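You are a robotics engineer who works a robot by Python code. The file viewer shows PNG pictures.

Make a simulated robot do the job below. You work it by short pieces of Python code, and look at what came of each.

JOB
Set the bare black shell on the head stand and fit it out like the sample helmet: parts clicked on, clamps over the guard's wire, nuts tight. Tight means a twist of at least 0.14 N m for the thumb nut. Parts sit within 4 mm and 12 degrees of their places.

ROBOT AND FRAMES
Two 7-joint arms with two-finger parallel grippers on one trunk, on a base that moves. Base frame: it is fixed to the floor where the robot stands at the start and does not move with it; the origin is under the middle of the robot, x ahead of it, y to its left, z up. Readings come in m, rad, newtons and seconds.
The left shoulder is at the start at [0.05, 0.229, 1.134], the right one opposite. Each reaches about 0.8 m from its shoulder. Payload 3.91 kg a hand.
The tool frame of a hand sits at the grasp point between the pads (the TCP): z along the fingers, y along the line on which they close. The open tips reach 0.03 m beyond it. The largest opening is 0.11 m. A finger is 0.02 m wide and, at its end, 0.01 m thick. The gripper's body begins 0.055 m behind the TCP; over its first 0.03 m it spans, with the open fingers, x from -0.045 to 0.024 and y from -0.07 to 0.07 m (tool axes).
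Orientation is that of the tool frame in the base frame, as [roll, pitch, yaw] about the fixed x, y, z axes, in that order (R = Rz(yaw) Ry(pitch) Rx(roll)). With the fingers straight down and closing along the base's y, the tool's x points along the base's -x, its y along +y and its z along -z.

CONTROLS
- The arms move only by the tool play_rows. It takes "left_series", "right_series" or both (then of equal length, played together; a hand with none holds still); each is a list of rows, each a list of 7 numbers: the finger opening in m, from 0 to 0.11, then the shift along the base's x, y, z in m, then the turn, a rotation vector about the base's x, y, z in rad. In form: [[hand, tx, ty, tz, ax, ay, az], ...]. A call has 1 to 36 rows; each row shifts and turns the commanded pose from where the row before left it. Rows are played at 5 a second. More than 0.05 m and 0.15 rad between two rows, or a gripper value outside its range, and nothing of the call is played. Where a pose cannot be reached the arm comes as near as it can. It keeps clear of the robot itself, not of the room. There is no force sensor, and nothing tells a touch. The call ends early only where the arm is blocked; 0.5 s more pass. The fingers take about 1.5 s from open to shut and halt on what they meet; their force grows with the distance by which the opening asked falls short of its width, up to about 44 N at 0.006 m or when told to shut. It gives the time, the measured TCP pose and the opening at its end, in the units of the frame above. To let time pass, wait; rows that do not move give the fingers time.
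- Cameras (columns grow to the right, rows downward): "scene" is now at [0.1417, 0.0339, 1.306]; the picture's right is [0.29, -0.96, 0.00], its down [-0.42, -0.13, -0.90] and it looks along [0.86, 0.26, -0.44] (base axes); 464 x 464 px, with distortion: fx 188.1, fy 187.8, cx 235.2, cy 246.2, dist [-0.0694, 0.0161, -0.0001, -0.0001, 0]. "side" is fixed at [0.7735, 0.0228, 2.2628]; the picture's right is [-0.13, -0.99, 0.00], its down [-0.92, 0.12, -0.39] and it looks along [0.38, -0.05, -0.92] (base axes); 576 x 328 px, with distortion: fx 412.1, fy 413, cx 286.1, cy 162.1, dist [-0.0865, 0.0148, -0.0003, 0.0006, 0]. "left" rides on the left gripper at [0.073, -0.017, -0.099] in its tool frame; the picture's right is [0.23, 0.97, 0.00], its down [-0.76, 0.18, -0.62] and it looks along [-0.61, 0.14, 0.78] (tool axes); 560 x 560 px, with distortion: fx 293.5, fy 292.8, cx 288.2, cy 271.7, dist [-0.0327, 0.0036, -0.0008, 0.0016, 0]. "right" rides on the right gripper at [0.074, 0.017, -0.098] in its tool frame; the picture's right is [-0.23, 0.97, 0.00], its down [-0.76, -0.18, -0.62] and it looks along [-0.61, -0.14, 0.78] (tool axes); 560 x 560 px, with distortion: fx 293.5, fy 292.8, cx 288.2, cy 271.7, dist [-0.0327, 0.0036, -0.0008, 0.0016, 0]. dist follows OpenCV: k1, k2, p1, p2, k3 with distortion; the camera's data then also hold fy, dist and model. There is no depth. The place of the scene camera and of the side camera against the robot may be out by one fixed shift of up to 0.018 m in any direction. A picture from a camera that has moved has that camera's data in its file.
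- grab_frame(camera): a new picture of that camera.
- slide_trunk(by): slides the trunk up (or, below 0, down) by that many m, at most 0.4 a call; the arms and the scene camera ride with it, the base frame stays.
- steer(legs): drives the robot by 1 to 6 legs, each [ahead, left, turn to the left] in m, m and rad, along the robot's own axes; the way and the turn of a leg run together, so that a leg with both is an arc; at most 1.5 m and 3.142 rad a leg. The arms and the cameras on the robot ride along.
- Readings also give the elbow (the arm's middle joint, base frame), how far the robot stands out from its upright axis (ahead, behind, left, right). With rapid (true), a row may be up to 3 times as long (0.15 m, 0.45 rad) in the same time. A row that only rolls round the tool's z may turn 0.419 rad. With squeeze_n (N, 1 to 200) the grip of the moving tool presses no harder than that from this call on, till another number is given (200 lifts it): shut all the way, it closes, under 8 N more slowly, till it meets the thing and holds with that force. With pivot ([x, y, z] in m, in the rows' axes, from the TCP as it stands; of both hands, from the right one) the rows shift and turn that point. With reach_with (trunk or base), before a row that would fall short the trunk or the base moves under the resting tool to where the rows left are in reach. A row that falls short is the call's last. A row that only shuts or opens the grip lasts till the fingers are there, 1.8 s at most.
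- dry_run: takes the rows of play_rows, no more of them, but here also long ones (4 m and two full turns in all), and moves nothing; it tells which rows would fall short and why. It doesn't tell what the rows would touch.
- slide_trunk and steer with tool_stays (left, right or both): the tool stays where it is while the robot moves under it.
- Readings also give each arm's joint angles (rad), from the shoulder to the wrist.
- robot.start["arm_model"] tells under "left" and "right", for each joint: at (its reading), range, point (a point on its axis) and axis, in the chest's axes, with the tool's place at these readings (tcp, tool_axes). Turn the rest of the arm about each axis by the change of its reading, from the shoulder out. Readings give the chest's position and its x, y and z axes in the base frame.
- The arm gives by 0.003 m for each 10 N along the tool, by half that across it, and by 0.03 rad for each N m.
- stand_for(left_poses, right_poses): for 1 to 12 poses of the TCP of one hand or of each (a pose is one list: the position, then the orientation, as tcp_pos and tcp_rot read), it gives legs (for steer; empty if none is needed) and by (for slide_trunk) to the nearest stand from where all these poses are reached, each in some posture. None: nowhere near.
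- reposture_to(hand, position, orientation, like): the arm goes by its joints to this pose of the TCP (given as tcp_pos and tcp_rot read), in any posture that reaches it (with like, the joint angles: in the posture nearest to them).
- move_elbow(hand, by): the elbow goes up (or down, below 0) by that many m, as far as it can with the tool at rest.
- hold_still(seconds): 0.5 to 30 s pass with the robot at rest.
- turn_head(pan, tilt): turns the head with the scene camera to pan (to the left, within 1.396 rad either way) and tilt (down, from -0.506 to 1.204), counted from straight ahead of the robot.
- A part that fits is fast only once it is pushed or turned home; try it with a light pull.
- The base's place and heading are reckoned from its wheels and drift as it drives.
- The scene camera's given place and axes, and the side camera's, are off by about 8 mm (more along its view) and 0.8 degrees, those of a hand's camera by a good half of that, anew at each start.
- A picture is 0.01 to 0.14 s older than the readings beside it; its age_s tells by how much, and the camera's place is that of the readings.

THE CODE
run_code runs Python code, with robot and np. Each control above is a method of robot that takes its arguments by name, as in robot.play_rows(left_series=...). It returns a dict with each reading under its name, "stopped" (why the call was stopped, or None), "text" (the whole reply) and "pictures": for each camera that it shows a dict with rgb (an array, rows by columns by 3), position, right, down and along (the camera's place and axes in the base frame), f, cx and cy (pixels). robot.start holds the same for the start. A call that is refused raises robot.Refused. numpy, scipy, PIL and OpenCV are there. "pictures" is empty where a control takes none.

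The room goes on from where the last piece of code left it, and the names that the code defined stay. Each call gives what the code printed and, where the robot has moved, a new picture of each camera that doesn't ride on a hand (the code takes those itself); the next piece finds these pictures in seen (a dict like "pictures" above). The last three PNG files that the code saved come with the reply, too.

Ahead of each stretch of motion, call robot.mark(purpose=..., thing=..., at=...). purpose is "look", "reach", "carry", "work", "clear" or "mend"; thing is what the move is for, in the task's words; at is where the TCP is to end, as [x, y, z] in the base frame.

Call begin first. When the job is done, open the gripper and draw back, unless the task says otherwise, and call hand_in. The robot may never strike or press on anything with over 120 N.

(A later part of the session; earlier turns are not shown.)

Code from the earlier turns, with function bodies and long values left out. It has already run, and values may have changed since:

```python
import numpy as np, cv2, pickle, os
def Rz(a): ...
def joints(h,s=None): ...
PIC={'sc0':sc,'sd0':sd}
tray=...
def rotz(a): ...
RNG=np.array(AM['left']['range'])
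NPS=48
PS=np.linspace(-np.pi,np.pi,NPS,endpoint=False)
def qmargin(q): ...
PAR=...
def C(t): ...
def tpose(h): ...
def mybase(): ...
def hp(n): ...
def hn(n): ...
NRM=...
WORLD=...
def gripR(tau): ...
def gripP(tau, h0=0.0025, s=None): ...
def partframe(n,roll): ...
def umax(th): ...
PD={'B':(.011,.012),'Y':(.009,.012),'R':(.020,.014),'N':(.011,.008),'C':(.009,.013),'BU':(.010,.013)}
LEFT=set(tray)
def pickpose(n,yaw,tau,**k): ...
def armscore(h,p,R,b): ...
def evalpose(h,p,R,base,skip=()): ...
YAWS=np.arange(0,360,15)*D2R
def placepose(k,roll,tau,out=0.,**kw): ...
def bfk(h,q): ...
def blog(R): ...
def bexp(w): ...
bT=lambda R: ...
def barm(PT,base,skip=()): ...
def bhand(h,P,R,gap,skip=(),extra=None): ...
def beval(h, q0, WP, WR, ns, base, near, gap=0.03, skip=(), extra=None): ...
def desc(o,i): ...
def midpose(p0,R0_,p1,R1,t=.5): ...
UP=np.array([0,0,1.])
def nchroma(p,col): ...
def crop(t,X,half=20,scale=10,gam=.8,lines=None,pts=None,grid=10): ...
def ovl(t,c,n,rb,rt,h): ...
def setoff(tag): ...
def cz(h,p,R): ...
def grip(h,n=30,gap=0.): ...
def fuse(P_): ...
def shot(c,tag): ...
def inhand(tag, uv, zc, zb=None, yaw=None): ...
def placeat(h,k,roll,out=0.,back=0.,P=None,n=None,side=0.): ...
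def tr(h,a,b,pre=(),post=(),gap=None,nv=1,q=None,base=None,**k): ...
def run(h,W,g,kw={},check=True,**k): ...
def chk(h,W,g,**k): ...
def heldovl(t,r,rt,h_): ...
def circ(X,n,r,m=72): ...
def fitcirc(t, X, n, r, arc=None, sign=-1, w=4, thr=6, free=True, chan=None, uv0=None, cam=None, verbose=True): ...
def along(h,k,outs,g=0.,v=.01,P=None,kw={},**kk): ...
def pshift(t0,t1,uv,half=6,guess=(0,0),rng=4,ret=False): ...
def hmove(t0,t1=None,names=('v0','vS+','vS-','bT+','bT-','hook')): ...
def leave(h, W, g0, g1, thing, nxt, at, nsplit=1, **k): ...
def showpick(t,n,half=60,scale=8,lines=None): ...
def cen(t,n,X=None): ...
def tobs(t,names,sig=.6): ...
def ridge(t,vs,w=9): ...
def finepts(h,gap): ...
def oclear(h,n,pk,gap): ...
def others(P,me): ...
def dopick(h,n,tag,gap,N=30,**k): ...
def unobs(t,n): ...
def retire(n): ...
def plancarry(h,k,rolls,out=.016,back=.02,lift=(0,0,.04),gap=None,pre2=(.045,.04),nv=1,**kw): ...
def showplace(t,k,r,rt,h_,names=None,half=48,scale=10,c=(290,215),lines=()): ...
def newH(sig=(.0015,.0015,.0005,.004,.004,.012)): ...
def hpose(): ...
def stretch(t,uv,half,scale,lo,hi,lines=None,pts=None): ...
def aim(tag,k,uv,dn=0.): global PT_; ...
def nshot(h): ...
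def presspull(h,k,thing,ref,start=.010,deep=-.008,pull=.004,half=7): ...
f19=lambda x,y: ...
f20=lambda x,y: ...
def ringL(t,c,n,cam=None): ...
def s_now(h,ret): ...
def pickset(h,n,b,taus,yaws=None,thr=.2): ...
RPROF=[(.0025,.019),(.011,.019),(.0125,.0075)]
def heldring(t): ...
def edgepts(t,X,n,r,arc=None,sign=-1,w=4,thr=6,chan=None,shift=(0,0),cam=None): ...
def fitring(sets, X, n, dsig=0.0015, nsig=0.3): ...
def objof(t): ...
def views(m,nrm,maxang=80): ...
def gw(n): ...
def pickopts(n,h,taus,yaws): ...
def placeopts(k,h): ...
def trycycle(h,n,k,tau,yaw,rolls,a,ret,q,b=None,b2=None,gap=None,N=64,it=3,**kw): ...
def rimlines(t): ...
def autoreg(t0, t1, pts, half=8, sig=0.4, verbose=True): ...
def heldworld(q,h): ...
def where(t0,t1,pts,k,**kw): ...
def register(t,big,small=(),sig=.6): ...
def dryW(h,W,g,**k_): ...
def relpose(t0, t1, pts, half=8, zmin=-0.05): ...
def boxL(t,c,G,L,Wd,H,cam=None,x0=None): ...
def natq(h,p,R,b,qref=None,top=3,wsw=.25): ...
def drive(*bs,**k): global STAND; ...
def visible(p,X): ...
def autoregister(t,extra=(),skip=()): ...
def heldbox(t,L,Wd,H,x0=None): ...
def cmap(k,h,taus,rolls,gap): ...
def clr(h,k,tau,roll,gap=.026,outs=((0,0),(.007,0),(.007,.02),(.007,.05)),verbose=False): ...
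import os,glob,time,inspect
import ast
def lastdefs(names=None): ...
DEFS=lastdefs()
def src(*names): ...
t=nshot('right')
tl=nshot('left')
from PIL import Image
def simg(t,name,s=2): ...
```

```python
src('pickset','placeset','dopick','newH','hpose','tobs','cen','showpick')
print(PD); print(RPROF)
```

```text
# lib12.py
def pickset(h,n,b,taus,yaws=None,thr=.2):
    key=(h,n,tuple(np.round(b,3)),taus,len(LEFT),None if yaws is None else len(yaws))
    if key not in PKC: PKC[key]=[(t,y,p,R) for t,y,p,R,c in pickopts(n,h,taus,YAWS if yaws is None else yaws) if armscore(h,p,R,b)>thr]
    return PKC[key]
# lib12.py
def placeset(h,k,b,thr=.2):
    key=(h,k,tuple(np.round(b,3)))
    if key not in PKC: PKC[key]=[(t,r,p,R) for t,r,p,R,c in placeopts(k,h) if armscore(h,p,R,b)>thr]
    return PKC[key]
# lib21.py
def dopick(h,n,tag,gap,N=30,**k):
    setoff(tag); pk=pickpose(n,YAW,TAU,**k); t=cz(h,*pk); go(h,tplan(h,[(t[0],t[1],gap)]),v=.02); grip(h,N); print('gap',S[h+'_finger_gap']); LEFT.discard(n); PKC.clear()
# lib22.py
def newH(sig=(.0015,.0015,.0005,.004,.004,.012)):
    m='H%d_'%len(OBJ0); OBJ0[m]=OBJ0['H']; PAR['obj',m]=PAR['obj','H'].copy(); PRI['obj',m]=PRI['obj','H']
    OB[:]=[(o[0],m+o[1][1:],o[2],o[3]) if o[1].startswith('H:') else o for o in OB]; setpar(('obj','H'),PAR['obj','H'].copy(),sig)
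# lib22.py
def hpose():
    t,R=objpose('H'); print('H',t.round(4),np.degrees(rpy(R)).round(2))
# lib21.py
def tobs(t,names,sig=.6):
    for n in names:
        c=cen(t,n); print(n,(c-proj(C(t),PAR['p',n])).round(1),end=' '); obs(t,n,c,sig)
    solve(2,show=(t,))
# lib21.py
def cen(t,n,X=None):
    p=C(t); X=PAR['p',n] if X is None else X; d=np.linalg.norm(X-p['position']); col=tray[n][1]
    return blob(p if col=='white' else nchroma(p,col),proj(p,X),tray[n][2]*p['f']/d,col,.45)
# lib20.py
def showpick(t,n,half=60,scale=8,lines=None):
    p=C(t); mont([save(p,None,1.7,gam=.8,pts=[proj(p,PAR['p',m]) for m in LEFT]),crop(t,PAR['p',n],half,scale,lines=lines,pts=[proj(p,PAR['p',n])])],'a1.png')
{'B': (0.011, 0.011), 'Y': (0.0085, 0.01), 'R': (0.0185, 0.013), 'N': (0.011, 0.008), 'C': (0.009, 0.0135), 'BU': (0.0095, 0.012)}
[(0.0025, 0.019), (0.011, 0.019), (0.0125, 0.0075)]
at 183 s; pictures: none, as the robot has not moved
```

```python
print(WORLD.keys()); print([(d,round(umax(np.radians(d)),3)) for d in (0,10,20,30,45,60,70,80,90,-30,-60,-80)])
print(tray); print(LEFT); print(NRM)
for tau in (0,30,60): print(tau,gripR(np.radians(tau)) if False else gripR(tau).round(2), gripP(tau))
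print(partframe(hn('snF-'),0).round(2),partframe(hn('snF-'),np.pi/2).round(2))
print(pickpose('Y3',0.,60)); print(placepose('snF-',np.pi/2,60))
import dis
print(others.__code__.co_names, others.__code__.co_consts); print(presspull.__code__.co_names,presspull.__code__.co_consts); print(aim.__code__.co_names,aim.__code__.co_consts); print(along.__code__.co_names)
print(RNG)
```

```text
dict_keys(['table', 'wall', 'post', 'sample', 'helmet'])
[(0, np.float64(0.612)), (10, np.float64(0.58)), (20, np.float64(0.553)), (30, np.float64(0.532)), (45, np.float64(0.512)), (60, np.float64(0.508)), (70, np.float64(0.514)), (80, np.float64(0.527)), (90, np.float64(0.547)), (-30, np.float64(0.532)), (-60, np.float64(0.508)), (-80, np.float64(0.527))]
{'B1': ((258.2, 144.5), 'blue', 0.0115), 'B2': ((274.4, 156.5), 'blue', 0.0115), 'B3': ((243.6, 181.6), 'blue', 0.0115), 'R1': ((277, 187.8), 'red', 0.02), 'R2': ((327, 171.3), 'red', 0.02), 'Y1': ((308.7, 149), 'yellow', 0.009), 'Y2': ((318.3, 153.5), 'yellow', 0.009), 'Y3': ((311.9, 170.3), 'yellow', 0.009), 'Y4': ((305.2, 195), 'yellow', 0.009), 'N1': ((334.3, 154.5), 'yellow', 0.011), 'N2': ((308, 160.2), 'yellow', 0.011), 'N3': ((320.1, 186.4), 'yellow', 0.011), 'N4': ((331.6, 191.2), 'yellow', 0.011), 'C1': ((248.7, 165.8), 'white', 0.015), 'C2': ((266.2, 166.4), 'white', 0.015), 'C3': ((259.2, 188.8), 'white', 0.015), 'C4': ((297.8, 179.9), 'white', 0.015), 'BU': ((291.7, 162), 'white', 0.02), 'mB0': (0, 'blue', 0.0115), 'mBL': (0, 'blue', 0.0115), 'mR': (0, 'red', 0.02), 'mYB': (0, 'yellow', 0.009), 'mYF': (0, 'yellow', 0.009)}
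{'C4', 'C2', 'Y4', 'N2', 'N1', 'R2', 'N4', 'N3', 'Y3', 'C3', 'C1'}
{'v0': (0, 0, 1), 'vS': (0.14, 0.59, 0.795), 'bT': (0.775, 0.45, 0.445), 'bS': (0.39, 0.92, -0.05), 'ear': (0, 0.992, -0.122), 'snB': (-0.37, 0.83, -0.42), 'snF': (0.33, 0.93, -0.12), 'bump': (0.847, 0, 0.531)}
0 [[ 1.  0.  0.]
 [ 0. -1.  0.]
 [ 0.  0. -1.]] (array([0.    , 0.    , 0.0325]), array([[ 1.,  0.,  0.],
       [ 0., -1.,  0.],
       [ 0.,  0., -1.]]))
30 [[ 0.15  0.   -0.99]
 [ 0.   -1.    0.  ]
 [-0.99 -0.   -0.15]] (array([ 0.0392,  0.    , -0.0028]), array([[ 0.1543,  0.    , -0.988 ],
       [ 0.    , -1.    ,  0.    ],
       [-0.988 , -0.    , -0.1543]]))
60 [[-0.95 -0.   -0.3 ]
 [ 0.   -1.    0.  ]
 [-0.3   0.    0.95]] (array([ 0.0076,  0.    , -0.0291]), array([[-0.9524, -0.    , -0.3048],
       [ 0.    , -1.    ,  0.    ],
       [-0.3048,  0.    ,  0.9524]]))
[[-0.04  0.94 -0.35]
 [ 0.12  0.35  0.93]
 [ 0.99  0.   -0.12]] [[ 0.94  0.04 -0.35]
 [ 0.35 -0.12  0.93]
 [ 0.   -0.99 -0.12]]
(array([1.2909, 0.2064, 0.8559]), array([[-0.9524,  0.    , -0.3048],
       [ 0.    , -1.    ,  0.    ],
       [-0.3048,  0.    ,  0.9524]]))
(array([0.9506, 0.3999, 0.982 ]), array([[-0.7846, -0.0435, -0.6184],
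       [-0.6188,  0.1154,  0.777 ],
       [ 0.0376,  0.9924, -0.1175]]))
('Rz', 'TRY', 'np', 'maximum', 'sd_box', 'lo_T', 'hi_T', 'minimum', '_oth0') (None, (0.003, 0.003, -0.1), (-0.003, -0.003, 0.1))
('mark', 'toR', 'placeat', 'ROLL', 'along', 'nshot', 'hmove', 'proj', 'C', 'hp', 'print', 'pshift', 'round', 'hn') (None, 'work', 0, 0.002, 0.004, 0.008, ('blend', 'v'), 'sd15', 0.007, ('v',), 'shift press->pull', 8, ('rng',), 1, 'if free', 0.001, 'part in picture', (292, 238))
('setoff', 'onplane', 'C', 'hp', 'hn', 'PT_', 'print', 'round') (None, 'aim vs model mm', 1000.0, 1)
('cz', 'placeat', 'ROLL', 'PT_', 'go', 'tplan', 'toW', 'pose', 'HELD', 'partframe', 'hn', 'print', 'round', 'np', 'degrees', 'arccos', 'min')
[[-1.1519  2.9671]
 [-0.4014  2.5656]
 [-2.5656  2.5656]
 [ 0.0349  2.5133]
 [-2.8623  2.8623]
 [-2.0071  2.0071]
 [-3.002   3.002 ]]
at 183 s; pictures: none, as the robot has not moved
```

```python
rad=np.radians; deg=np.degrees
print(YAWS[:5],len(YAWS))
t0=time.time()
for n in ('Y3','Y4','R2'):
    for tau in (60,63,66,68):
        o=pickopts(n,'left',(tau,),YAWS); print(n,tau,[(round(deg(y)),round(c*1e3,1)) for t,y,p,R,c in o])
print(time.time()-t0)
for k in('snB-','ear-','snF-'): 
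    o=placeopts(k,'left'); print(k,len(o),sorted({(x[0]) for x in o}))
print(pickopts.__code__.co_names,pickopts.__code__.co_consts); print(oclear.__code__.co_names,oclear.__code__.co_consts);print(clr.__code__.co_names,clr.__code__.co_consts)
```

```text
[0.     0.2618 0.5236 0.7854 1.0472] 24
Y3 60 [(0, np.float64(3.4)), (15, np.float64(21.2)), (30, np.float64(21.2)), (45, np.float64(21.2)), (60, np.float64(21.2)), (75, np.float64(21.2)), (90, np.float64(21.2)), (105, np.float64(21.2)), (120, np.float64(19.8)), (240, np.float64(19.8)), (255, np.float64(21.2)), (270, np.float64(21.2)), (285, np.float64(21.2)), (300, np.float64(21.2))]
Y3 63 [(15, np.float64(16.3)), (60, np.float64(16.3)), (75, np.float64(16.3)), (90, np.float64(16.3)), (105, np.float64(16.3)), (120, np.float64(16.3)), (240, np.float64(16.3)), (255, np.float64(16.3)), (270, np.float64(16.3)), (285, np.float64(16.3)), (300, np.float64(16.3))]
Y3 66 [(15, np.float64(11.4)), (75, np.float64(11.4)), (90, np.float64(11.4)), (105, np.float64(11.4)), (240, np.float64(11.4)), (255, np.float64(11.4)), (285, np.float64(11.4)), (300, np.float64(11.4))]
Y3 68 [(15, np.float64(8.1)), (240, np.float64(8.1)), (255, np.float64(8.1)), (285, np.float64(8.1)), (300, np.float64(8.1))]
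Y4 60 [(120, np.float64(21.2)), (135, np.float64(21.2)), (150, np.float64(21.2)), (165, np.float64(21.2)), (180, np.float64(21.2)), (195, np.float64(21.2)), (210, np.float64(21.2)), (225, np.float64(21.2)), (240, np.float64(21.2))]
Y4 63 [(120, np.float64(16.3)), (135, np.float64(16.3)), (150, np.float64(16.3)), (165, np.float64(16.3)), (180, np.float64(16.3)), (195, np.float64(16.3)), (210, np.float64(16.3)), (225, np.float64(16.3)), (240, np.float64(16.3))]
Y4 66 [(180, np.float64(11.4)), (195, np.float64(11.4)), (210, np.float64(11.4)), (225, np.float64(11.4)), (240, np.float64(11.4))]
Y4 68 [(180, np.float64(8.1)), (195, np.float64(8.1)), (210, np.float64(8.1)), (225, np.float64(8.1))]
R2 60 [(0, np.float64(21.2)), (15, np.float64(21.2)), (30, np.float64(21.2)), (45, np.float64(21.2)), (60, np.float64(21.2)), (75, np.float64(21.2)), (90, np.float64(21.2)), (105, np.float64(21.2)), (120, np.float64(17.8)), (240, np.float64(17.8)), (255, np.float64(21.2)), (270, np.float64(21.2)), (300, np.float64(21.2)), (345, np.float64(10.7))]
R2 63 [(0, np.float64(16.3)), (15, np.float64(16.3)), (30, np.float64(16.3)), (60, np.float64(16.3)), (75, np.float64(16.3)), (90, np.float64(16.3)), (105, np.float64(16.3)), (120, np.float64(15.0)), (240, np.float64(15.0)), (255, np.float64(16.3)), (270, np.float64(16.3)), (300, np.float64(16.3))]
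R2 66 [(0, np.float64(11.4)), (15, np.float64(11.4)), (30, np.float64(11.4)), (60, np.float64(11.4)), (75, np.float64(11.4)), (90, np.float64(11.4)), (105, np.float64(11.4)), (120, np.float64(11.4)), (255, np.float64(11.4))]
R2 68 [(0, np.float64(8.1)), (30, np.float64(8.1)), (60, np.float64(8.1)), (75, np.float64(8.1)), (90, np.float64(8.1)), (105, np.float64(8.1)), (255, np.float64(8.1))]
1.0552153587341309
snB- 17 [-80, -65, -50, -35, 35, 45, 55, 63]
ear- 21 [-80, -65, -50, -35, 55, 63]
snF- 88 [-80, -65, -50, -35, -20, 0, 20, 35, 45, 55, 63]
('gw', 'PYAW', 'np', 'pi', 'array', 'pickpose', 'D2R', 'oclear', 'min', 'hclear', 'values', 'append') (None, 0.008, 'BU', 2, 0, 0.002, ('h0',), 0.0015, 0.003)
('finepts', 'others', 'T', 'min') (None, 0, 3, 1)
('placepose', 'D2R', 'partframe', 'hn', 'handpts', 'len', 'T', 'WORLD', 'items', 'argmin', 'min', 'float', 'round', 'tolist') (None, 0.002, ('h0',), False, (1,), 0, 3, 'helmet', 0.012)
at 183 s; pictures: none, as the robot has not moved
```

```python
t0=time.time(); h='left'
PS_=[placepose('snB-',rad(92),rad(72)),placepose('ear-',rad(90),rad(60)),placepose('snF-',rad(90),rad(60))]
for p,R in PS_: print(p.round(3),R[:,2].round(2),'wrist',(p-.19*R[:,2]).round(3))
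res=[]
for th in (-90,-80,-65,-50,-35,-20,0):
  for czz in (1.133,1.05):
    best=[]
    for su in np.arange(.2,.6,.05):
        for sv in np.arange(.2,.85,.06):
            o=np.array([su,sv])-Rz(rad(th))[:2,:2]@[.05,.229]; b=np.r_[o,rad(th),czz]
            if b[0]>umax(b[2])-.01: continue
            s=[armscore(h,p,R,b) for p,R in PS_]; best.append((round(min(s),2),b[:2].round(2).tolist(),round(su,2),round(sv,2)))
    best.sort(reverse=True); print(th,czz,best[:4])
print(time.time()-t0)
```

```text
[1.03  0.441 0.982] [ 0.76 -0.64  0.1 ] wrist [0.885 0.563 0.963]
[0.973 0.463 1.029] [ 0.88 -0.48  0.06] wrist [0.807 0.554 1.018]
[0.906 0.442 0.975] [ 0.99 -0.16  0.06] wrist [0.719 0.472 0.963]
-90 1.133 [(np.float64(0.51), [0.27, 0.85], np.float64(0.5), np.float64(0.8)), (np.float64(0.51), [0.27, 0.79], np.float64(0.5), np.float64(0.74)), (np.float64(0.51), [0.22, 0.85], np.float64(0.45), np.float64(0.8)), (np.float64(0.51), [0.22, 0.79], np.float64(0.45), np.float64(0.74))]
-90 1.05 [(np.float64(0.51), [0.22, 0.85], np.float64(0.45), np.float64(0.8)), (np.float64(0.51), [0.22, 0.79], np.float64(0.45), np.float64(0.74)), (np.float64(0.51), [0.17, 0.85], np.float64(0.4), np.float64(0.8)), (np.float64(0.51), [0.17, 0.79], np.float64(0.4), np.float64(0.74))]
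-80 1.133 [(np.float64(0.51), [0.27, 0.81], np.float64(0.5), np.float64(0.8)), (np.float64(0.51), [0.27, 0.75], np.float64(0.5), np.float64(0.74)), (np.float64(0.51), [0.22, 0.81], np.float64(0.45), np.float64(0.8)), (np.float64(0.51), [0.22, 0.75], np.float64(0.45), np.float64(0.74))]
-80 1.05 [(np.float64(0.51), [0.22, 0.81], np.float64(0.45), np.float64(0.8)), (np.float64(0.51), [0.17, 0.81], np.float64(0.4), np.float64(0.8)), (np.float64(0.51), [0.17, 0.75], np.float64(0.4), np.float64(0.74)), (np.float64(0.51), [0.17, 0.69], np.float64(0.4), np.float64(0.68))]
-65 1.133 [(np.float64(0.51), [0.27, 0.75], np.float64(0.5), np.float64(0.8)), (np.float64(0.51), [0.27, 0.69], np.float64(0.5), np.float64(0.74)), (np.float64(0.51), [0.22, 0.75], np.float64(0.45), np.float64(0.8)), (np.float64(0.51), [0.22, 0.69], np.float64(0.45), np.float64(0.74))]
-65 1.05 [(np.float64(0.51), [0.17, 0.75], np.float64(0.4), np.float64(0.8)), (np.float64(0.51), [0.17, 0.69], np.float64(0.4), np.float64(0.74)), (np.float64(0.51), [0.17, 0.63], np.float64(0.4), np.float64(0.68)), (np.float64(0.51), [0.17, 0.57], np.float64(0.4), np.float64(0.62))]
-50 1.133 [(np.float64(0.51), [0.24, 0.69], np.float64(0.45), np.float64(0.8)), (np.float64(0.51), [0.24, 0.63], np.float64(0.45), np.float64(0.74)), (np.float64(0.51), [0.24, 0.57], np.float64(0.45), np.float64(0.68)), (np.float64(0.51), [0.24, 0.15], np.float64(0.45), np.float64(0.26))]
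-50 1.05 [(np.float64(0.51), [0.24, 0.09], np.float64(0.45), np.float64(0.2)), (np.float64(0.51), [0.19, 0.69], np.float64(0.4), np.float64(0.8)), (np.float64(0.51), [0.19, 0.63], np.float64(0.4), np.float64(0.74)), (np.float64(0.51), [0.19, 0.57], np.float64(0.4), np.float64(0.68))]
-35 1.133 [(np.float64(0.51), [0.38, 0.04], np.float64(0.55), np.float64(0.2)), (np.float64(0.51), [0.33, 0.04], np.float64(0.5), np.float64(0.2)), (np.float64(0.51), [0.28, 0.64], np.float64(0.45), np.float64(0.8)), (np.float64(0.51), [0.28, 0.58], np.float64(0.45), np.float64(0.74))]
-35 1.05 [(np.float64(0.51), [0.28, 0.04], np.float64(0.45), np.float64(0.2)), (np.float64(0.51), [0.23, 0.64], np.float64(0.4), np.float64(0.8)), (np.float64(0.51), [0.23, 0.58], np.float64(0.4), np.float64(0.74)), (np.float64(0.51), [0.23, 0.52], np.float64(0.4), np.float64(0.68))]
-20 1.133 [(np.float64(0.51), [0.42, 0.0], np.float64(0.55), np.float64(0.2)), (np.float64(0.51), [0.37, 0.0], np.float64(0.5), np.float64(0.2)), (np.float64(0.51), [0.32, 0.54], np.float64(0.45), np.float64(0.74)), (np.float64(0.51), [0.32, 0.48], np.float64(0.45), np.float64(0.68))]
-20 1.05 [(np.float64(0.51), [0.32, 0.0], np.float64(0.45), np.float64(0.2)), (np.float64(0.51), [0.27, 0.6], np.float64(0.4), np.float64(0.8)), (np.float64(0.51), [0.27, 0.54], np.float64(0.4), np.float64(0.74)), (np.float64(0.51), [0.27, 0.48], np.float64(0.4), np.float64(0.68))]
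0 1.133 [(np.float64(0.51), [0.5, -0.03], np.float64(0.55), np.float64(0.2)), (np.float64(0.51), [0.45, -0.03], np.float64(0.5), np.float64(0.2)), (np.float64(0.51), [0.4, 0.51], np.float64(0.45), np.float64(0.74)), (np.float64(0.51), [0.4, 0.45], np.float64(0.45), np.float64(0.68))]
0 1.05 [(np.float64(0.51), [0.4, -0.03], np.float64(0.45), np.float64(0.2)), (np.float64(0.51), [0.35, 0.51], np.float64(0.4), np.float64(0.74)), (np.float64(0.51), [0.35, 0.45], np.float64(0.4), np.float64(0.68)), (np.float64(0.51), [0.35, 0.39], np.float64(0.4), np.float64(0.62))]
3.2201759815216064
at 183 s; pictures: none, as the robot has not moved
```

```python
t0=time.time()
Y5=rad(np.arange(-30,125,7.5))
PKs={'Y3':pickopts('Y3',h,(66,68),Y5),'R2':pickopts('R2',h,(55,60,63),Y5),'Y4':pickopts('Y4',h,(0,20,35,45,55),Y5)}
for n,o in PKs.items(): print(n,[(t,round(deg(y))) for t,y,p,R,c in o])
res=[]
for th in (-65,-50,-35,-20,0):
  for czz in (1.133,1.07):
    best=[]
    for su in np.arange(.5,.7,.03):
        for sv in np.arange(.1,.4,.05):
            o=np.array([su,sv])-Rz(rad(th))[:2,:2]@[.05,.229]; b=np.r_[o,rad(th),czz]
            if b[0]>umax(b[2])-.01: continue
            s=[armscore(h,p,R,b) for p,R in PS_[:2]]
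            if min(s)<.15: continue
            s+=[max(armscore(h,p,R,b) for t,y,p,R,c in PKs[n][:12]) for n in('Y3','R2')]
            best.append((float(round(min(s),2)),np.round(s,2).tolist(),b[:2].round(2).tolist(),float(round(su,2)),float(round(sv,2))))
    best.sort(reverse=True); print(th,czz,best[:3])
print(time.time()-t0)
```

```text
Y3 [(66, 15), (66, 22), (66, 68), (66, 75), (66, 82), (66, 90), (66, 98), (66, 105), (66, 112), (68, 15), (68, 22)]
R2 [(55, -22), (55, -15), (55, -7), (55, 0), (55, 7), (55, 15), (55, 22), (55, 30), (55, 38), (55, 45), (55, 53), (55, 60), (55, 68), (55, 75), (55, 82), (55, 90), (55, 98), (55, 105), (55, 112), (55, 120), (60, -15), (60, -7), (60, 0), (60, 7), (60, 15), (60, 22), (60, 30), (60, 38), (60, 45), (60, 53), (60, 60), (60, 68), (60, 75), (60, 82), (60, 90), (60, 98), (60, 105), (60, 112), (60, 120), (63, -7), (63, 0), (63, 7), (63, 15), (63, 22), (63, 30), (63, 38), (63, 53), (63, 60), (63, 68), (63, 75), (63, 82), (63, 90), (63, 98), (63, 105), (63, 112), (63, 120)]
Y4 [(0, -30), (0, -22), (0, -15), (0, -7), (0, 0), (0, 7), (0, 15), (0, 22), (0, 30), (0, 38), (0, 45), (0, 90), (20, 7), (20, 15), (20, 22), (20, 30), (20, 38), (20, 45), (20, 53), (35, 45), (35, 90), (45, 90)]
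-65 1.133 [(0.37, [0.37, 0.47, 0.57, 0.59], [0.36, 0.25], 0.59, 0.3), (0.37, [0.37, 0.4, 0.68, 0.85], [0.36, 0.05], 0.59, 0.1), (0.34, [0.34, 0.58, 0.55, 0.53], [0.33, 0.2], 0.56, 0.25)]
-65 1.07 [(0.38, [0.38, 0.4, 0.69, 0.66], [0.33, 0.2], 0.56, 0.25), (0.37, [0.37, 0.44, 0.53, 0.37], [0.33, 0.25], 0.56, 0.3), (0.33, [0.33, 0.4, 0.69, 0.77], [0.36, 0.2], 0.59, 0.25)]
-50 1.133 [(0.51, [0.51, 0.6, 0.55, 0.53], [0.35, 0.14], 0.56, 0.25), (0.51, [0.51, 0.55, 0.55, 0.62], [0.38, 0.14], 0.59, 0.25), (0.47, [0.51, 0.47, 0.52, 0.54], [0.38, 0.19], 0.59, 0.3)]
-50 1.07 [(0.45, [0.45, 0.47, 0.62, 0.64], [0.35, 0.14], 0.56, 0.25), (0.42, [0.47, 0.48, 0.5, 0.42], [0.32, 0.04], 0.53, 0.15), (0.42, [0.47, 0.42, 0.68, 0.69], [0.35, 0.09], 0.56, 0.2)]
-35 1.133 [(0.51, [0.51, 0.67, 0.55, 0.57], [0.39, -0.01], 0.56, 0.15), (0.51, [0.51, 0.63, 0.51, 0.54], [0.39, 0.04], 0.56, 0.2), (0.51, [0.51, 0.62, 0.53, 0.59], [0.42, -0.06], 0.59, 0.1)]
-35 1.07 [(0.51, [0.51, 0.52, 0.51, 0.56], [0.39, -0.01], 0.56, 0.15), (0.49, [0.51, 0.49, 0.59, 0.64], [0.39, -0.06], 0.56, 0.1), (0.46, [0.51, 0.55, 0.46, 0.5], [0.39, 0.04], 0.56, 0.2)]
-20 1.133 [(0.44, [0.51, 0.62, 0.44, 0.45], [0.52, -0.1], 0.65, 0.1), (0.37, [0.51, 0.78, 0.37, 0.49], [0.43, -0.05], 0.56, 0.15), (0.37, [0.51, 0.73, 0.37, 0.56], [0.46, -0.1], 0.59, 0.1)]
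-20 1.07 [(0.4, [0.51, 0.7, 0.4, 0.42], [0.4, -0.05], 0.53, 0.15), (0.4, [0.51, 0.62, 0.4, 0.45], [0.43, -0.1], 0.56, 0.1), (0.35, [0.51, 0.55, 0.35, 0.43], [0.46, -0.1], 0.59, 0.1)]
0 1.133 [(0.42, [0.51, 0.77, 0.44, 0.42], [0.6, -0.13], 0.65, 0.1), (0.32, [0.51, 0.76, 0.32, 0.36], [0.6, -0.08], 0.65, 0.15), (0.23, [0.31, 0.96, 0.23, 0.53], [0.51, -0.13], 0.56, 0.1)]
0 1.07 [(0.25, [0.51, 0.66, 0.26, 0.25], [0.6, -0.13], 0.65, 0.1), (0.21, [0.28, 1.05, 0.21, 0.34], [0.48, -0.13], 0.53, 0.1), (0.19, [0.51, 0.77, 0.19, 0.35], [0.57, -0.13], 0.62, 0.1)]
6.680776357650757
at 183 s; pictures: none, as the robot has not moved
```

```python
L25='''
def qopts(h,p,R,b,thr=.2,step=2):
    r=evalpose(h,p,R,b)
    if r is None: return []
    sc,q,E,d=r; return [(sc[i,j],q[i,j],E[j],j) for i in(0,1) for j in range(0,NPS,step) if sc[i,j]>thr]
def qshow(h,p,R,b,thr=.2,step=2):
    for s,q,E,j in qopts(h,p,R,b,thr,step): print('  %.2f psi %4.0f'%(s,np.degrees(PS[j])),q.round(2),'elb',E.round(2))
'''
open('lib25.py','w').write(L25); exec(L25)
for b in (np.array([.38,.14,rad(-50),1.133]),np.array([.39,.04,rad(-35),1.133])):
    print(b)
    for nm,(p,R) in (('Y3',pickpose('Y3',rad(18),rad(67))),('snB',PS_[0]),('R2',pickpose('R2',rad(20),rad(60))),('ear',PS_[1]),('Y4',pickpose('Y4',rad(40),rad(20)))):
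        print(nm); qshow(h,p,R,b,.2,3)
```

```text
[ 0.38    0.14   -0.8727  1.133 ]
Y3
  0.21 psi -135 [ 1.69  0.3   2.35  1.1   1.12 -0.24 -0.09] elb [0.86 0.09 1.15]
  0.51 psi -112 [ 1.52  0.18  2.06  1.1   0.48 -0.07  0.89] elb [0.84 0.06 1.11]
  0.22 psi  -90 [ 1.33  0.11  1.75  1.1  -1.07 -0.17  2.78] elb [0.82 0.06 1.06]
  0.51 psi  -90 [ 1.33  0.11  1.75  1.1   2.07  0.17 -0.36] elb [0.82 0.06 1.06]
  0.51 psi  -68 [1.13 0.11 1.43 1.1  2.05 0.36 0.  ] elb [0.81 0.07 1.  ]
  0.27 psi  -45 [0.93 0.17 1.12 1.1  2.16 0.54 0.24] elb [0.8  0.1  0.96]
snB
  0.37 psi -180 [ 0.28  1.97 -1.87  1.54 -1.48 -1.64  2.41] elb [0.79 0.46 1.23]
  0.34 psi  135 [ 1.26  2.23 -2.16  1.54 -2.07 -1.1   2.52] elb [0.67 0.54 1.18]
  0.47 psi  157 [ 0.84  2.08 -2.09  1.54 -1.76 -1.36  2.42] elb [0.73 0.51 1.22]
  0.37 psi -180 [ 0.28  1.97 -1.87  1.54  1.66  1.64 -0.74] elb [0.79 0.46 1.23]
  0.21 psi   67 [-0.94  0.53  1.23  1.54 -0.39  0.81  0.32] elb [0.59 0.52 0.98]
  0.34 psi  135 [ 1.26  2.23 -2.16  1.54  1.07  1.1  -0.62] elb [0.67 0.54 1.18]
  0.47 psi  157 [ 0.84  2.08 -2.09  1.54  1.38  1.36 -0.72] elb [0.73 0.51 1.22]
R2
  0.22 psi -135 [ 1.68  0.26  2.35  0.93  2.49 -0.22 -1.43] elb [0.85 0.08 1.15]
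  0.25 psi -112 [ 1.53  0.16  2.03  0.93 -2.61 -0.21 -2.28] elb [0.83 0.06 1.11]
  0.33 psi  -90 [ 1.37  0.11  1.69  0.93 -1.87 -0.35 -2.68] elb [0.82 0.05 1.07]
  0.28 psi  -68 [ 1.19  0.11  1.36  0.93 -1.48 -0.53 -2.72] elb [0.81 0.07 1.02]
  0.35 psi  -45 [ 1.03  0.18  1.03  0.93 -1.19 -0.71 -2.65] elb [0.81 0.09 0.99]
  0.29 psi  -22 [ 0.89  0.29  0.71  0.93 -0.93 -0.86 -2.53] elb [0.82 0.13 0.96]
  0.22 psi -135 [ 1.68  0.26  2.35  0.93 -0.65  0.22  1.71] elb [0.85 0.08 1.15]
  0.54 psi -112 [1.53 0.16 2.03 0.93 0.53 0.21 0.86] elb [0.83 0.06 1.11]
  0.51 psi  -90 [1.37 0.11 1.69 0.93 1.27 0.35 0.47] elb [0.82 0.05 1.07]
  0.52 psi  -68 [1.19 0.11 1.36 0.93 1.66 0.53 0.42] elb [0.81 0.07 1.02]
  0.58 psi  -45 [1.03 0.18 1.03 0.93 1.95 0.71 0.49] elb [0.81 0.09 0.99]
  0.29 psi  -22 [0.89 0.29 0.71 0.93 2.21 0.86 0.62] elb [0.82 0.13 0.96]
ear
  0.33 psi -180 [ 0.33  2.23 -1.98  1.88 -1.44 -1.59  1.99] elb [0.74 0.46 1.3 ]
  0.39 psi   22 [-0.41  0.28  1.7   1.88  1.78 -1.12 -2.41] elb [0.59 0.41 0.87]
  0.42 psi   45 [-0.74  0.27  1.54  1.88  2.09 -0.82 -2.54] elb [0.54 0.46 0.91]
  0.33 psi -180 [ 0.33  2.23 -1.98  1.88  1.71  1.59 -1.15] elb [0.74 0.46 1.3 ]
  0.39 psi   22 [-0.41  0.28  1.7   1.88 -1.36  1.12  0.74] elb [0.59 0.41 0.87]
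  0.42 psi   45 [-0.74  0.27  1.54  1.88 -1.05  0.82  0.6 ] elb [0.54 0.46 0.91]
Y4
  0.36 psi -135 [ 1.88  0.36  2.2   1.02 -2.46 -0.85 -2.59] elb [0.86 0.12 1.21]
  0.26 psi -112 [ 1.7   0.27  1.91  1.02 -2.02 -1.   -2.74] elb [0.85 0.09 1.16]
  0.20 psi  -90 [ 1.51  0.24  1.61  1.02 -1.65 -1.18 -2.8 ] elb [0.85 0.08 1.11]
  0.22 psi  -68 [ 1.32  0.26  1.32  1.02 -1.32 -1.38 -2.78] elb [0.85 0.09 1.07]
  0.36 psi -135 [1.88 0.36 2.2  1.02 0.68 0.85 0.55] elb [0.86 0.12 1.21]
  0.47 psi -112 [1.7  0.27 1.91 1.02 1.12 1.   0.4 ] elb [0.85 0.09 1.16]
  0.47 psi  -90 [1.51 0.24 1.61 1.02 1.49 1.18 0.34] elb [0.85 0.08 1.11]
  0.40 psi  -68 [1.32 0.26 1.32 1.02 1.82 1.38 0.36] elb [0.85 0.09 1.07]
[ 0.39    0.04   -0.6109  1.133 ]
Y3
  0.47 psi -112 [ 1.5   0.07  2.05  0.97  0.04 -0.08  1.28] elb [0.84 0.06 1.1 ]
  0.39 psi  -90 [ 1.33  0.02  1.7   0.97 -0.94 -0.19  2.61] elb [0.82 0.05 1.06]
  0.42 psi  -90 [ 1.33  0.02  1.7   0.97  2.21  0.19 -0.53] elb [0.82 0.05 1.06]
  0.43 psi  -68 [ 1.15  0.03  1.36  0.97  2.16  0.34 -0.12] elb [0.81 0.06 1.01]
  0.41 psi  -45 [0.98 0.09 1.02 0.97 2.25 0.49 0.15] elb [0.8  0.09 0.97]
snB
  0.37 psi -180 [-0.37  1.88 -1.18  1.26 -1.5  -1.64  2.59] elb [0.76 0.43 1.2 ]
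  0.27 psi   45 [-0.47  0.74  1.13  1.26  2.35 -1.1  -2.61] elb [0.62 0.43 0.94]
  0.30 psi  135 [ 1.2   1.91 -2.05  1.26 -2.15 -1.19  2.7 ] elb [0.67 0.49 1.16]
  0.39 psi  157 [ 0.44  1.84 -1.65  1.26 -1.81 -1.41  2.61] elb [0.71 0.46 1.19]
  0.37 psi -180 [-0.37  1.88 -1.18  1.26  1.65  1.64 -0.55] elb [0.76 0.43 1.2 ]
  0.27 psi   45 [-0.47  0.74  1.13  1.26 -0.79  1.1   0.53] elb [0.62 0.43 0.94]
  0.39 psi   67 [-0.76  0.85  1.02  1.26 -0.35  0.97  0.3 ] elb [0.6  0.47 0.99]
  0.37 psi   90 [ 2.07  2.16 -2.2   1.26  0.13  0.94  0.01] elb [0.6  0.49 1.05]
  0.37 psi  112 [ 1.7   2.03 -2.2   1.26  0.59  1.02 -0.25] elb [0.63 0.5  1.11]
  0.51 psi  135 [ 1.2   1.91 -2.05  1.26  0.99  1.19 -0.44] elb [0.67 0.49 1.16]
  0.51 psi  157 [ 0.44  1.84 -1.65  1.26  1.33  1.41 -0.53] elb [0.71 0.46 1.19]
R2
  0.41 psi -112 [ 1.51  0.04  2.02  0.82 -2.45 -0.2  -2.48] elb [0.83 0.05 1.11]
  0.21 psi  -90 [ 1.37  0.    1.66  0.82 -1.79 -0.34 -2.79] elb [0.82 0.04 1.07]
  0.20 psi  -68 [ 1.21  0.01  1.3   0.82 -1.42 -0.5  -2.8 ] elb [0.82 0.05 1.03]
  0.29 psi  -45 [ 1.07  0.08  0.94  0.82 -1.13 -0.65 -2.72] elb [0.81 0.07 1.  ]
  0.42 psi  -22 [ 0.97  0.19  0.6   0.82 -0.87 -0.78 -2.59] elb [0.81 0.11 0.97]
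  0.36 psi    0 [ 0.9   0.33  0.25  0.82 -0.62 -0.89 -2.43] elb [0.82 0.15 0.97]
  0.44 psi -112 [1.51 0.04 2.02 0.82 0.69 0.2  0.66] elb [0.83 0.05 1.11]
  0.40 psi  -90 [1.37 0.   1.66 0.82 1.35 0.34 0.35] elb [0.82 0.04 1.07]
  0.42 psi  -68 [1.21 0.01 1.3  0.82 1.72 0.5  0.34] elb [0.82 0.05 1.03]
  0.48 psi  -45 [1.07 0.08 0.94 0.82 2.01 0.65 0.43] elb [0.81 0.07 1.  ]
  0.46 psi  -22 [0.97 0.19 0.6  0.82 2.27 0.78 0.56] elb [0.81 0.11 0.97]
  0.34 psi    0 [0.9  0.33 0.25 0.82 2.53 0.89 0.71] elb [0.82 0.15 0.97]
ear
  0.43 psi -180 [ 0.01  2.11 -1.59  1.64 -1.45 -1.58  2.15] elb [0.72 0.43 1.28]
  0.47 psi   22 [-0.33  0.52  1.46  1.64  1.84 -1.16 -2.5 ] elb [0.59 0.39 0.89]
  0.35 psi   45 [-0.65  0.57  1.36  1.64  2.18 -0.9  -2.65] elb [0.55 0.43 0.93]
  0.25 psi  112 [ 1.44  2.31 -1.94  1.64 -2.43 -0.78  2.47] elb [0.54 0.51 1.15]
  0.35 psi  135 [ 1.03  2.22 -1.89  1.64 -2.02 -1.01  2.25] elb [0.59 0.5  1.22]
  0.42 psi  157 [ 0.55  2.14 -1.77  1.64 -1.72 -1.29  2.16] elb [0.65 0.47 1.26]
  0.43 psi -180 [ 0.01  2.11 -1.59  1.64  1.69  1.58 -0.99] elb [0.72 0.43 1.28]
  0.47 psi   22 [-0.33  0.52  1.46  1.64 -1.3   1.16  0.64] elb [0.59 0.39 0.89]
  0.50 psi   45 [-0.65  0.57  1.36  1.64 -0.96  0.9   0.49] elb [0.55 0.43 0.93]
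  0.25 psi  112 [ 1.44  2.31 -1.94  1.64  0.71  0.78 -0.67] elb [0.54 0.51 1.15]
  0.35 psi  135 [ 1.03  2.22 -1.89  1.64  1.12  1.01 -0.89] elb [0.59 0.5  1.22]
  0.42 psi  157 [ 0.55  2.14 -1.77  1.64  1.42  1.29 -0.99] elb [0.65 0.47 1.26]
Y4
  0.30 psi -135 [ 1.81  0.26  2.27  0.84 -2.47 -0.9  -2.63] elb [0.85 0.11 1.19]
  0.25 psi -112 [ 1.67  0.18  1.94  0.84 -2.04 -1.03 -2.75] elb [0.85 0.09 1.16]
  0.21 psi  -68 [ 1.36  0.17  1.27  0.84 -1.31 -1.35 -2.79] elb [0.85 0.09 1.07]
  0.26 psi  -45 [ 1.21  0.24  0.94  0.84 -0.96 -1.49 -2.72] elb [0.85 0.11 1.04]
  0.30 psi -135 [1.81 0.26 2.27 0.84 0.67 0.9  0.51] elb [0.85 0.11 1.19]
  0.48 psi -112 [1.67 0.18 1.94 0.84 1.1  1.03 0.39] elb [0.85 0.09 1.16]
  0.48 psi  -90 [1.51 0.15 1.6  0.84 1.48 1.18 0.34] elb [0.85 0.08 1.11]
  0.42 psi  -68 [1.36 0.17 1.27 0.84 1.84 1.35 0.35] elb [0.85 0.09 1.07]
  0.26 psi  -45 [1.21 0.24 0.94 0.84 2.18 1.49 0.42] elb [0.85 0.11 1.04]
at 183 s; pictures: none, as the robot has not moved
```

```python
t0=time.time()
def placeseq(k,roll,tau,seq=((.02,.09),(.012,.045),(.012,.02))):
    p,R=placepose(k,roll,tau); G=partframe(hn(k),roll); return [(p+hn(k)*o-G[:,0]*bk,R) for o,bk in seq]
pk=pickpose('Y3',rad(18),rad(67)); E=placeseq('snB-',rad(92),rad(72))
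for b in (np.array([.38,.14,rad(-50),1.133]),np.array([.39,.04,rad(-35),1.133]),np.array([.35,.14,rad(-50),1.133])):
    O=[o for o in qopts(h,*pk,b,.3,3) if abs(o[1][6])<1.5]
    for s,q,El,j in O[-2:]:
        print(b,q.round(2),end=' ')
        W,qe,s=tr(h,pk,E[-1],[(pk[0]+UP*.04,pk[1])],E[:-1],gap=.017,nv=2,q=q,base=b,N=128,it=5)
print(time.time()-t0)
```

```text
[ 0.38    0.14   -0.8727  1.133 ] [ 1.33  0.11  1.75  1.1   2.07  0.17 -0.36] -2.39 m 0.43 arm -2.37 self 0.33 body -2.39 fing -1.78 err 0.92 el 2.21 rows 36 q [-0.95  0.5   1.25  1.52 -0.39  0.87  0.32]
[ 0.38    0.14   -0.8727  1.133 ] [1.13 0.11 1.43 1.1  2.05 0.36 0.  ] -2.43 m 0.10 arm -2.41 self -0.15 body -2.43 fing -1.72 err 1.49 el 2.21 rows 37 q [-1.03  0.52  1.21  1.52 -0.25  0.85  0.22]
[ 0.39    0.04   -0.6109  1.133 ] [ 1.15  0.03  1.36  0.97  2.16  0.34 -0.12] -1.34 m 0.07 arm -0.10 self -0.04 body -1.11 fing -1.34 err 1.43 el 1.90 rows 36 q [-0.51  0.73  1.18  1.23  2.37 -1.15 -2.63]
[ 0.39    0.04   -0.6109  1.133 ] [0.98 0.09 1.02 0.97 2.25 0.49 0.15] -1.29 m 0.13 arm -0.52 self 0.85 body -0.94 fing -1.29 err -0.71 el 1.90 rows 37 q [-0.44  0.71  1.21  1.23  2.28 -1.19 -2.59]
[ 0.35    0.14   -0.8727  1.133 ] [1.15 0.23 1.42 0.88 1.77 0.33 0.28] -1.37 m 0.03 arm -1.01 self -0.89 body -1.12 fing -1.37 err 0.98 el 1.67 rows 38 q [-0.88  0.58  1.25  1.42 -0.45  0.88  0.35]
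[ 0.35    0.14   -0.8727  1.133 ] [0.99 0.28 1.11 0.88 2.01 0.49 0.42] -1.47 m 0.31 arm -1.42 self 1.29 body -1.47 fing -1.45 err 1.18 el 1.67 rows 38 q [-0.85  0.57  1.26  1.42 -0.49  0.89  0.37]
5.688475608825684
at 183 s; pictures: none, as the robot has not moved
```

```python
L25+='''
def hubpose(h,q,b):
    p,R,pts,_=bfk(h,q); Rb=rotz(b[:,2]); o=b[:,[0,1,3]]; return np.einsum('nij,nj->ni',Rb,p)+o,Rb@R,np.einsum('nij,nkj->nki',Rb,pts[:,[0,3,4]])+o[:,None]
def excursion(h,q,b,ends,gap,via=None,skip=(),extra=None,nmax=9):
    # ends: list of (P[N,3],R[N,3,3]); via: offsets [N,6] of a point half way from the hub to ends[0]
    p,R,_=hubpose(h,q,b); N=len(q); ends=[(np.broadcast_to(P,(N,3)),np.broadcast_to(Q,(N,3,3))) for P,Q in ends]; W=[(p,R)]
    if via is not None:
        m,M=midpose(p,R,*ends[0]); W.append((m+via[:,:3],bexp(via[:,3:])@M))
    W+=ends; WP=np.stack([w[0] for w in W],1); WR=np.stack([w[1] for w in W],1)
    ln=np.maximum(np.linalg.norm(np.diff(WP,axis=1),axis=-1)/.04,np.linalg.norm(blog(WR[:,1:]@bT(WR[:,:-1])),axis=-1)/.25); ns=np.clip(np.ceil(np.percentile(ln,70,axis=0)),1,nmax).astype(int)
    s,o=beval(h,q,WP,WR,ns,b,[len(W)-1],gap,skip,extra); o['W']=(WP,WR); return s,o
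def drivescore(h,q,b1,b2,gap=.03,n=7,extra=None):
    out=[]
    for t in np.linspace(0,1,n):
        b=b1+(b2-b1)*t; p,R,PT=hubpose(h,q,b); ac,sc=barm(PT[:,None],b); hb,hf=bhand(h,p,R,gap,(),extra); out.append(np.minimum(np.minimum(hb,hf),ac[:,0]))
    return np.min(out,0)/.04
def basescore(b):
    um=np.interp(np.abs(b[:,2]),np.radians([0,10,20,30,45,60,70,80,90]),[.612,.58,.553,.532,.512,.508,.514,.527,.547])
    lg=np.min([np.linalg.norm(b[:,:2]+(rotz(b[:,2])@np.array([.17,s*.16,0]))[:,:2]-np.array(L),axis=1) for s in(1,-1) for L in[(.785,-.29),(.77,.92)]],0)
    return np.minimum((um-b[:,0])/.015,(lg-.12)/.03)
def cem(f,mu,sg,lo=None,hi=None,N=128,it=20,seed=0,tmax=100,verbose=True):
    rs=np.random.RandomState(seed); mu=np.array(mu,float); sg=np.array(sg,float); best=None; t0=time.time(); s0=sg.copy()
    for k in range(it):
        X=mu+sg*rs.randn(N,len(mu))*rs.uniform(.3,1.2,(N,1)); X[0]=mu
        if best is not None: X[1]=best[1]
        if lo is not None: X=np.clip(X,lo,hi)
        v=f(X); od=np.argsort(-v); best=(v[od[0]],X[od[0]].copy()); E=X[od[:max(6,N//8)]]; w=np.log(len(E)+.5)-np.log(np.arange(1,len(E)+1)); w/=w.sum()
        d=np.sqrt(w@(E-mu)**2); mu=w@E; sg=np.maximum(.75*sg+.3*d,s0*.05)
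        if time.time()-t0>tmax: break
    if verbose: print('cem',k+1,'its best %.3f'%best[0])
    return best[1],sg
def bpick(n,yaw,tau,up=.05):
    p0,R0_=pickpose(n,0.,tau); X=np.r_[PAR['p',n][:2],p0[2]]; Q=rotz(yaw); P=X+Q@(p0-X); R=Q@R0_; return [(P+UP*up,R),(P,R)]
def bplace(k,roll,tau,seq=((.02,.085),(.012,.02))):
    n=hn(k); Q=bexp(np.outer(roll,n)); p0,R0_=placepose(k,0.,tau); X=hp(k); P=X+Q@(p0-X); R=Q@R0_; G0=Q@partframe(n,0.)[:,0]; return [(P+n*o-G0*bk,R) for o,bk in seq]
def softmin(S_,a=.15): S_=np.array(S_); return S_.min(0)*(1-a)+S_.mean(0)*a
'''
open('lib25.py','w').write(L25); exec(L25)
print(bplace('snB-',np.array([rad(92)]),rad(72))[-1],placeseq('snB-',rad(92),rad(72))[-1])
def fH(X,ret=False):
    q=X[:,:7]; b1=np.c_[X[:,7:10],X[:,13]]; b2=np.c_[X[:,10:13],X[:,13]]; N=len(X); Ss=[];Os=[]
    for b,e,g in((b1,bpick('Y3',X[:,14],rad(67)),.026),(b2,bplace('snB-',np.full(N,rad(92)),rad(73)),.017),(b1,bpick('R2',X[:,15],rad(60)),.05),(b2,bplace('ear-',X[:,16],rad(60)),.038),(b1,bpick('Y4',X[:,17],rad(20)),.026),(b2,bplace('snF-',X[:,18],rad(20),((.05,.02),(.012,.01))),.017)):
        s,o=excursion('left',q,b,e,g); Ss.append(s);Os.append(o)
    Ss+=[np.minimum(1,x) for x in(drivescore('left',q,b1,b2),basescore(b1),basescore(b2),qmargin(q).min(1)/.3)]
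    rows=sum(o['rows'] for o in Os); dl=np.linalg.norm(b1[:,:2]-b2[:,:2],axis=1)+.25*np.abs(b1[:,2]-b2[:,2])
    if ret:
        for o in Os: print(desc(o,0))
        print(np.array(Ss)[:,0].round(2),'drive',dl.round(2)); return Os
    return softmin(Ss,.3)-.002*rows-.3*dl
lo=np.r_[RNG[:,0],.2,-.2,-1.6,0,0,-1.6,1.05,rad([15,-15,75,7,90])]; hi=np.r_[RNG[:,1],.55,.3,.3,.5,.8,.3,1.133,rad([22,120,105,53,180])]
t0=time.time()
mu=np.r_[.5,.2,.9,1.6,2.0,.6,-.1,.40,0.0,rad(-35),.22,.35,rad(-35),1.133,rad([18,30,90,35,110])]
sg=np.r_[[.3]*7,.04,.05,.2,.05,.07,.2,.02,rad([3,15,8,10,15])]
xH,_=cem(fH,mu,sg,lo,hi,N=128,it=40,tmax=80); print(xH.round(2),time.time()-t0); fH(xH[None],True);
```

```text
(array([[1.0157, 0.4594, 0.9777]]), array([[[ 0.6195,  0.1962,  0.7601],
        [ 0.6696,  0.3733, -0.6421],
        [-0.4097,  0.9067,  0.0998]]])) (array([1.0157, 0.4594, 0.9777]), array([[ 0.6195,  0.1962,  0.7601],
       [ 0.6696,  0.3733, -0.6421],
       [-0.4097,  0.9067,  0.0998]]))
cem 40 its best 0.532
[ 2.14  0.12  1.28  1.5   1.67  0.89 -0.19  0.34  0.11 -1.13  0.18  0.27 -0.91  1.11  0.35  0.63  1.67  0.84  2.02] 14.664121866226196
m 1.99 arm 1.85 self 4.83 body 1.49 fing 3.81 err 1.47 el 2.01 rows 9 q [ 1.33  0.54  1.8   1.05  2.27  0.26 -0.6 ]
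m 0.68 arm 1.40 self 4.69 body 0.65 fing 0.71 err 1.46 el 2.07 rows 13 q [ 2.35  1.2   2.36  1.08  2.02  1.35 -0.46]
m 2.06 arm 3.26 self 4.84 body 2.96 fing 4.45 err 1.45 el 1.01 rows 8 q [1.21 0.59 1.41 0.65 1.3  0.71 0.9 ]
m 1.25 arm 4.50 self 4.53 body 2.58 fing 1.00 err 1.48 el 3.40 rows 11 q [ 2.49  0.82  1.93  1.61  2.29  1.46 -0.74]
m 2.48 arm 1.92 self 4.87 body 0.98 fing 2.43 err 1.48 el 1.43 rows 8 q [1.62 0.73 1.67 0.83 1.3  1.18 0.45]
m 0.90 arm 2.45 self 4.63 body 2.44 fing 1.11 err 1.49 el 3.03 rows 13 q [ 2.62  1.05  1.91  1.46  1.82  1.63 -0.52]
[1.   0.65 1.   1.   0.98 0.9  1.   1.   1.   1.  ] drive [0.28]
at 183 s; pictures: none, as the robot has not moved
```

```python
SOL=[(fH(xH[None])[0],xH.copy())]
hi2=hi.copy(); hi2[0]=1.3
for seed,(q0,b1,b2) in enumerate([([.5,.2,.9,1.6,2.0,.6,-.1],[.40,0.0,-35],[.22,.35,-35]),([.2,.4,.6,1.5,1.5,.4,.3],[.45,-.05,-50],[.2,.5,-50]),([.1,.5,.5,1.5,0,-.3,1.5],[.45,-.05,-35],[.25,.4,-20]),([.3,.3,.3,1.4,2.3,.5,.3],[.4,0,-50],[.2,.55,-60])]):
    mu=np.r_[q0,b1[:2],rad(b1[2]),b2[:2],rad(b2[2]),1.133,rad([18,30,90,35,110])]
    x,_=cem(fH,mu,sg,lo,hi2,N=128,it=45,tmax=25,seed=seed); print(x.round(2)); fH(x[None],True); SOL.append((fH(x[None])[0],x))
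```

```text
cem 45 its best 0.473
[ 1.14  0.37  0.55  1.7   1.21  0.35 -0.44  0.34  0.08 -0.93  0.24  0.1  -0.52  1.13  0.37  0.45  1.48  0.74  1.99]
m 2.02 arm 1.83 self 5.06 body 1.49 fing 3.09 err 1.48 el 1.56 rows 14 q [1.03 0.41 1.31 0.87 2.06 0.43 0.21]
m 2.33 arm 1.21 self 6.54 body 0.65 fing 0.91 err 1.27 el 1.21 rows 19 q [ 0.27  1.22 -0.2   0.73 -0.02  0.93  0.11]
m 2.05 arm 2.21 self 5.19 body 2.96 fing 3.92 err 1.46 el 1.02 rows 14 q [1.11 0.45 1.12 0.66 1.78 0.66 0.66]
m 0.99 arm 1.47 self 6.51 body 1.26 fing 1.01 err 1.36 el 2.75 rows 21 q [-0.62  1.11  0.73  1.35 -0.01  0.51 -0.27]
m 2.06 arm 1.31 self 5.41 body 1.00 fing 1.26 err 1.42 el 1.15 rows 18 q [1.4  0.58 1.42 0.71 1.71 1.3  0.42]
m 1.00 arm 1.83 self 6.60 body 1.24 fing 2.24 err 1.08 el 2.18 rows 19 q [-0.78  1.2   0.71  1.17 -0.11  1.01  0.22]
[1.   0.65 1.   0.99 1.   1.   1.   1.   1.   1.  ] drive [0.2]
cem 45 its best 0.478
[ 1.24  0.71  0.77  1.8   0.1   0.12  0.28  0.35  0.05 -1.22  0.26  0.08 -0.84  1.12  0.31  0.69  1.44  0.75  1.75]
m 1.03 arm 1.56 self 6.06 body 1.49 fing 3.00 err 1.41 el 2.13 rows 17 q [ 2.02  1.05  2.26  1.1   0.23 -0.36  0.35]
m 1.27 arm 1.16 self 7.04 body 0.65 fing 0.69 err 1.14 el 1.17 rows 17 q [-0.6   1.    1.16  0.72 -0.52  1.15  0.31]
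m 2.45 arm 3.29 self 6.25 body 2.96 fing 3.70 err 1.46 el 1.36 rows 16 q [1.33 0.73 1.83 0.79 0.89 0.47 0.87]
m 1.28 arm 1.03 self 5.74 body 1.77 fing 1.05 err 1.18 el 2.59 rows 19 q [-0.7   0.67  1.43  1.29 -0.71  0.85  0.15]
m 2.32 arm 1.84 self 6.21 body 1.05 fing 1.02 err 1.46 el 1.66 rows 19 q [2.06 0.99 1.87 0.92 0.79 0.88 0.28]
m 1.18 arm 1.34 self 6.88 body 1.68 fing 1.96 err 1.01 el 1.77 rows 17 q [-0.75  0.71  1.43  1.06 -0.68  1.37  0.26]
[1.   0.65 1.   1.   1.   1.   1.   1.   1.   1.  ] drive [0.19]
cem 45 its best 0.448
[ 0.78  0.88  0.8   1.9  -0.43 -0.56  1.25  0.4  -0.06 -0.97  0.23  0.08 -0.76  1.13  0.33  0.72  1.53  0.5   1.99]
m 2.09 arm 1.66 self 5.56 body 1.49 fing 3.75 err 1.47 el 2.54 rows 17 q [ 1.18  0.52  1.81  1.27 -0.22 -0.59  1.94]
m 1.59 arm 1.40 self 7.27 body 0.65 fing 0.69 err 1.41 el 0.65 rows 17 q [-0.18  1.11  0.86  0.51 -0.63  1.2   0.27]
m 1.16 arm 2.33 self 5.06 body 2.96 fing 4.75 err 1.10 el 2.09 rows 17 q [ 1.71  0.57  2.22  1.09 -0.61  0.19  1.79]
m 1.45 arm 2.33 self 6.58 body 1.58 fing 1.05 err 1.42 el 2.47 rows 19 q [-0.6   0.8   1.28  1.24 -0.8   0.81  0.26]
m 0.93 arm 1.14 self 5.47 body 0.92 fing 2.01 err 1.11 el 2.27 rows 19 q [ 1.68  0.72  1.75  1.16 -1.61 -1.05  2.71]
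m 1.21 arm 2.34 self 7.11 body 1.46 fing 2.00 err 1.37 el 1.61 rows 17 q [-0.74  0.89  1.22  0.98 -0.61  1.3   0.44]
[1.   0.65 1.   1.   0.92 1.   1.   1.   1.   1.  ] drive [0.27]
cem 45 its best 0.416
[ 1.16  0.56  0.29  1.63  2.05  0.24 -0.64  0.34  0.07 -0.87  0.15  0.34 -0.79  1.13  0.32  0.21  1.48  0.7   2.15]
m 1.56 arm 1.60 self 4.50 body 1.49 fing 3.52 err 1.33 el 1.44 rows 15 q [1.09 0.38 1.36 0.83 2.1  0.37 0.07]
m 1.41 arm 0.68 self 5.92 body 0.65 fing 0.73 err 0.94 el 1.68 rows 20 q [ 0.55  0.64  0.88  0.92  1.48 -0.94 -2.58]
m 1.43 arm 2.52 self 4.40 body 2.96 fing 4.27 err 1.44 el 1.30 rows 15 q [ 1.17  0.36  1.33  0.77  2.12  0.51 -0.02]
m 1.62 arm 1.93 self 4.73 body 2.45 fing 1.11 err 1.01 el 3.11 rows 23 q [ 0.31  0.47  0.93  1.5   1.25 -0.75 -2.52]
m 1.44 arm 1.01 self 4.59 body 0.94 fing 2.01 err 0.94 el 0.95 rows 19 q [1.44 0.55 1.46 0.63 1.64 1.26 0.42]
m 2.34 arm 2.04 self 6.13 body 2.30 fing 2.03 err 1.03 el 2.90 rows 19 q [ 0.17  0.6   0.95  1.41  1.51 -1.18 -2.06]
[1.   0.65 1.   1.   0.94 1.   1.   1.   1.   1.  ] drive [0.34]
at 183 s; pictures: none, as the robot has not moved
```

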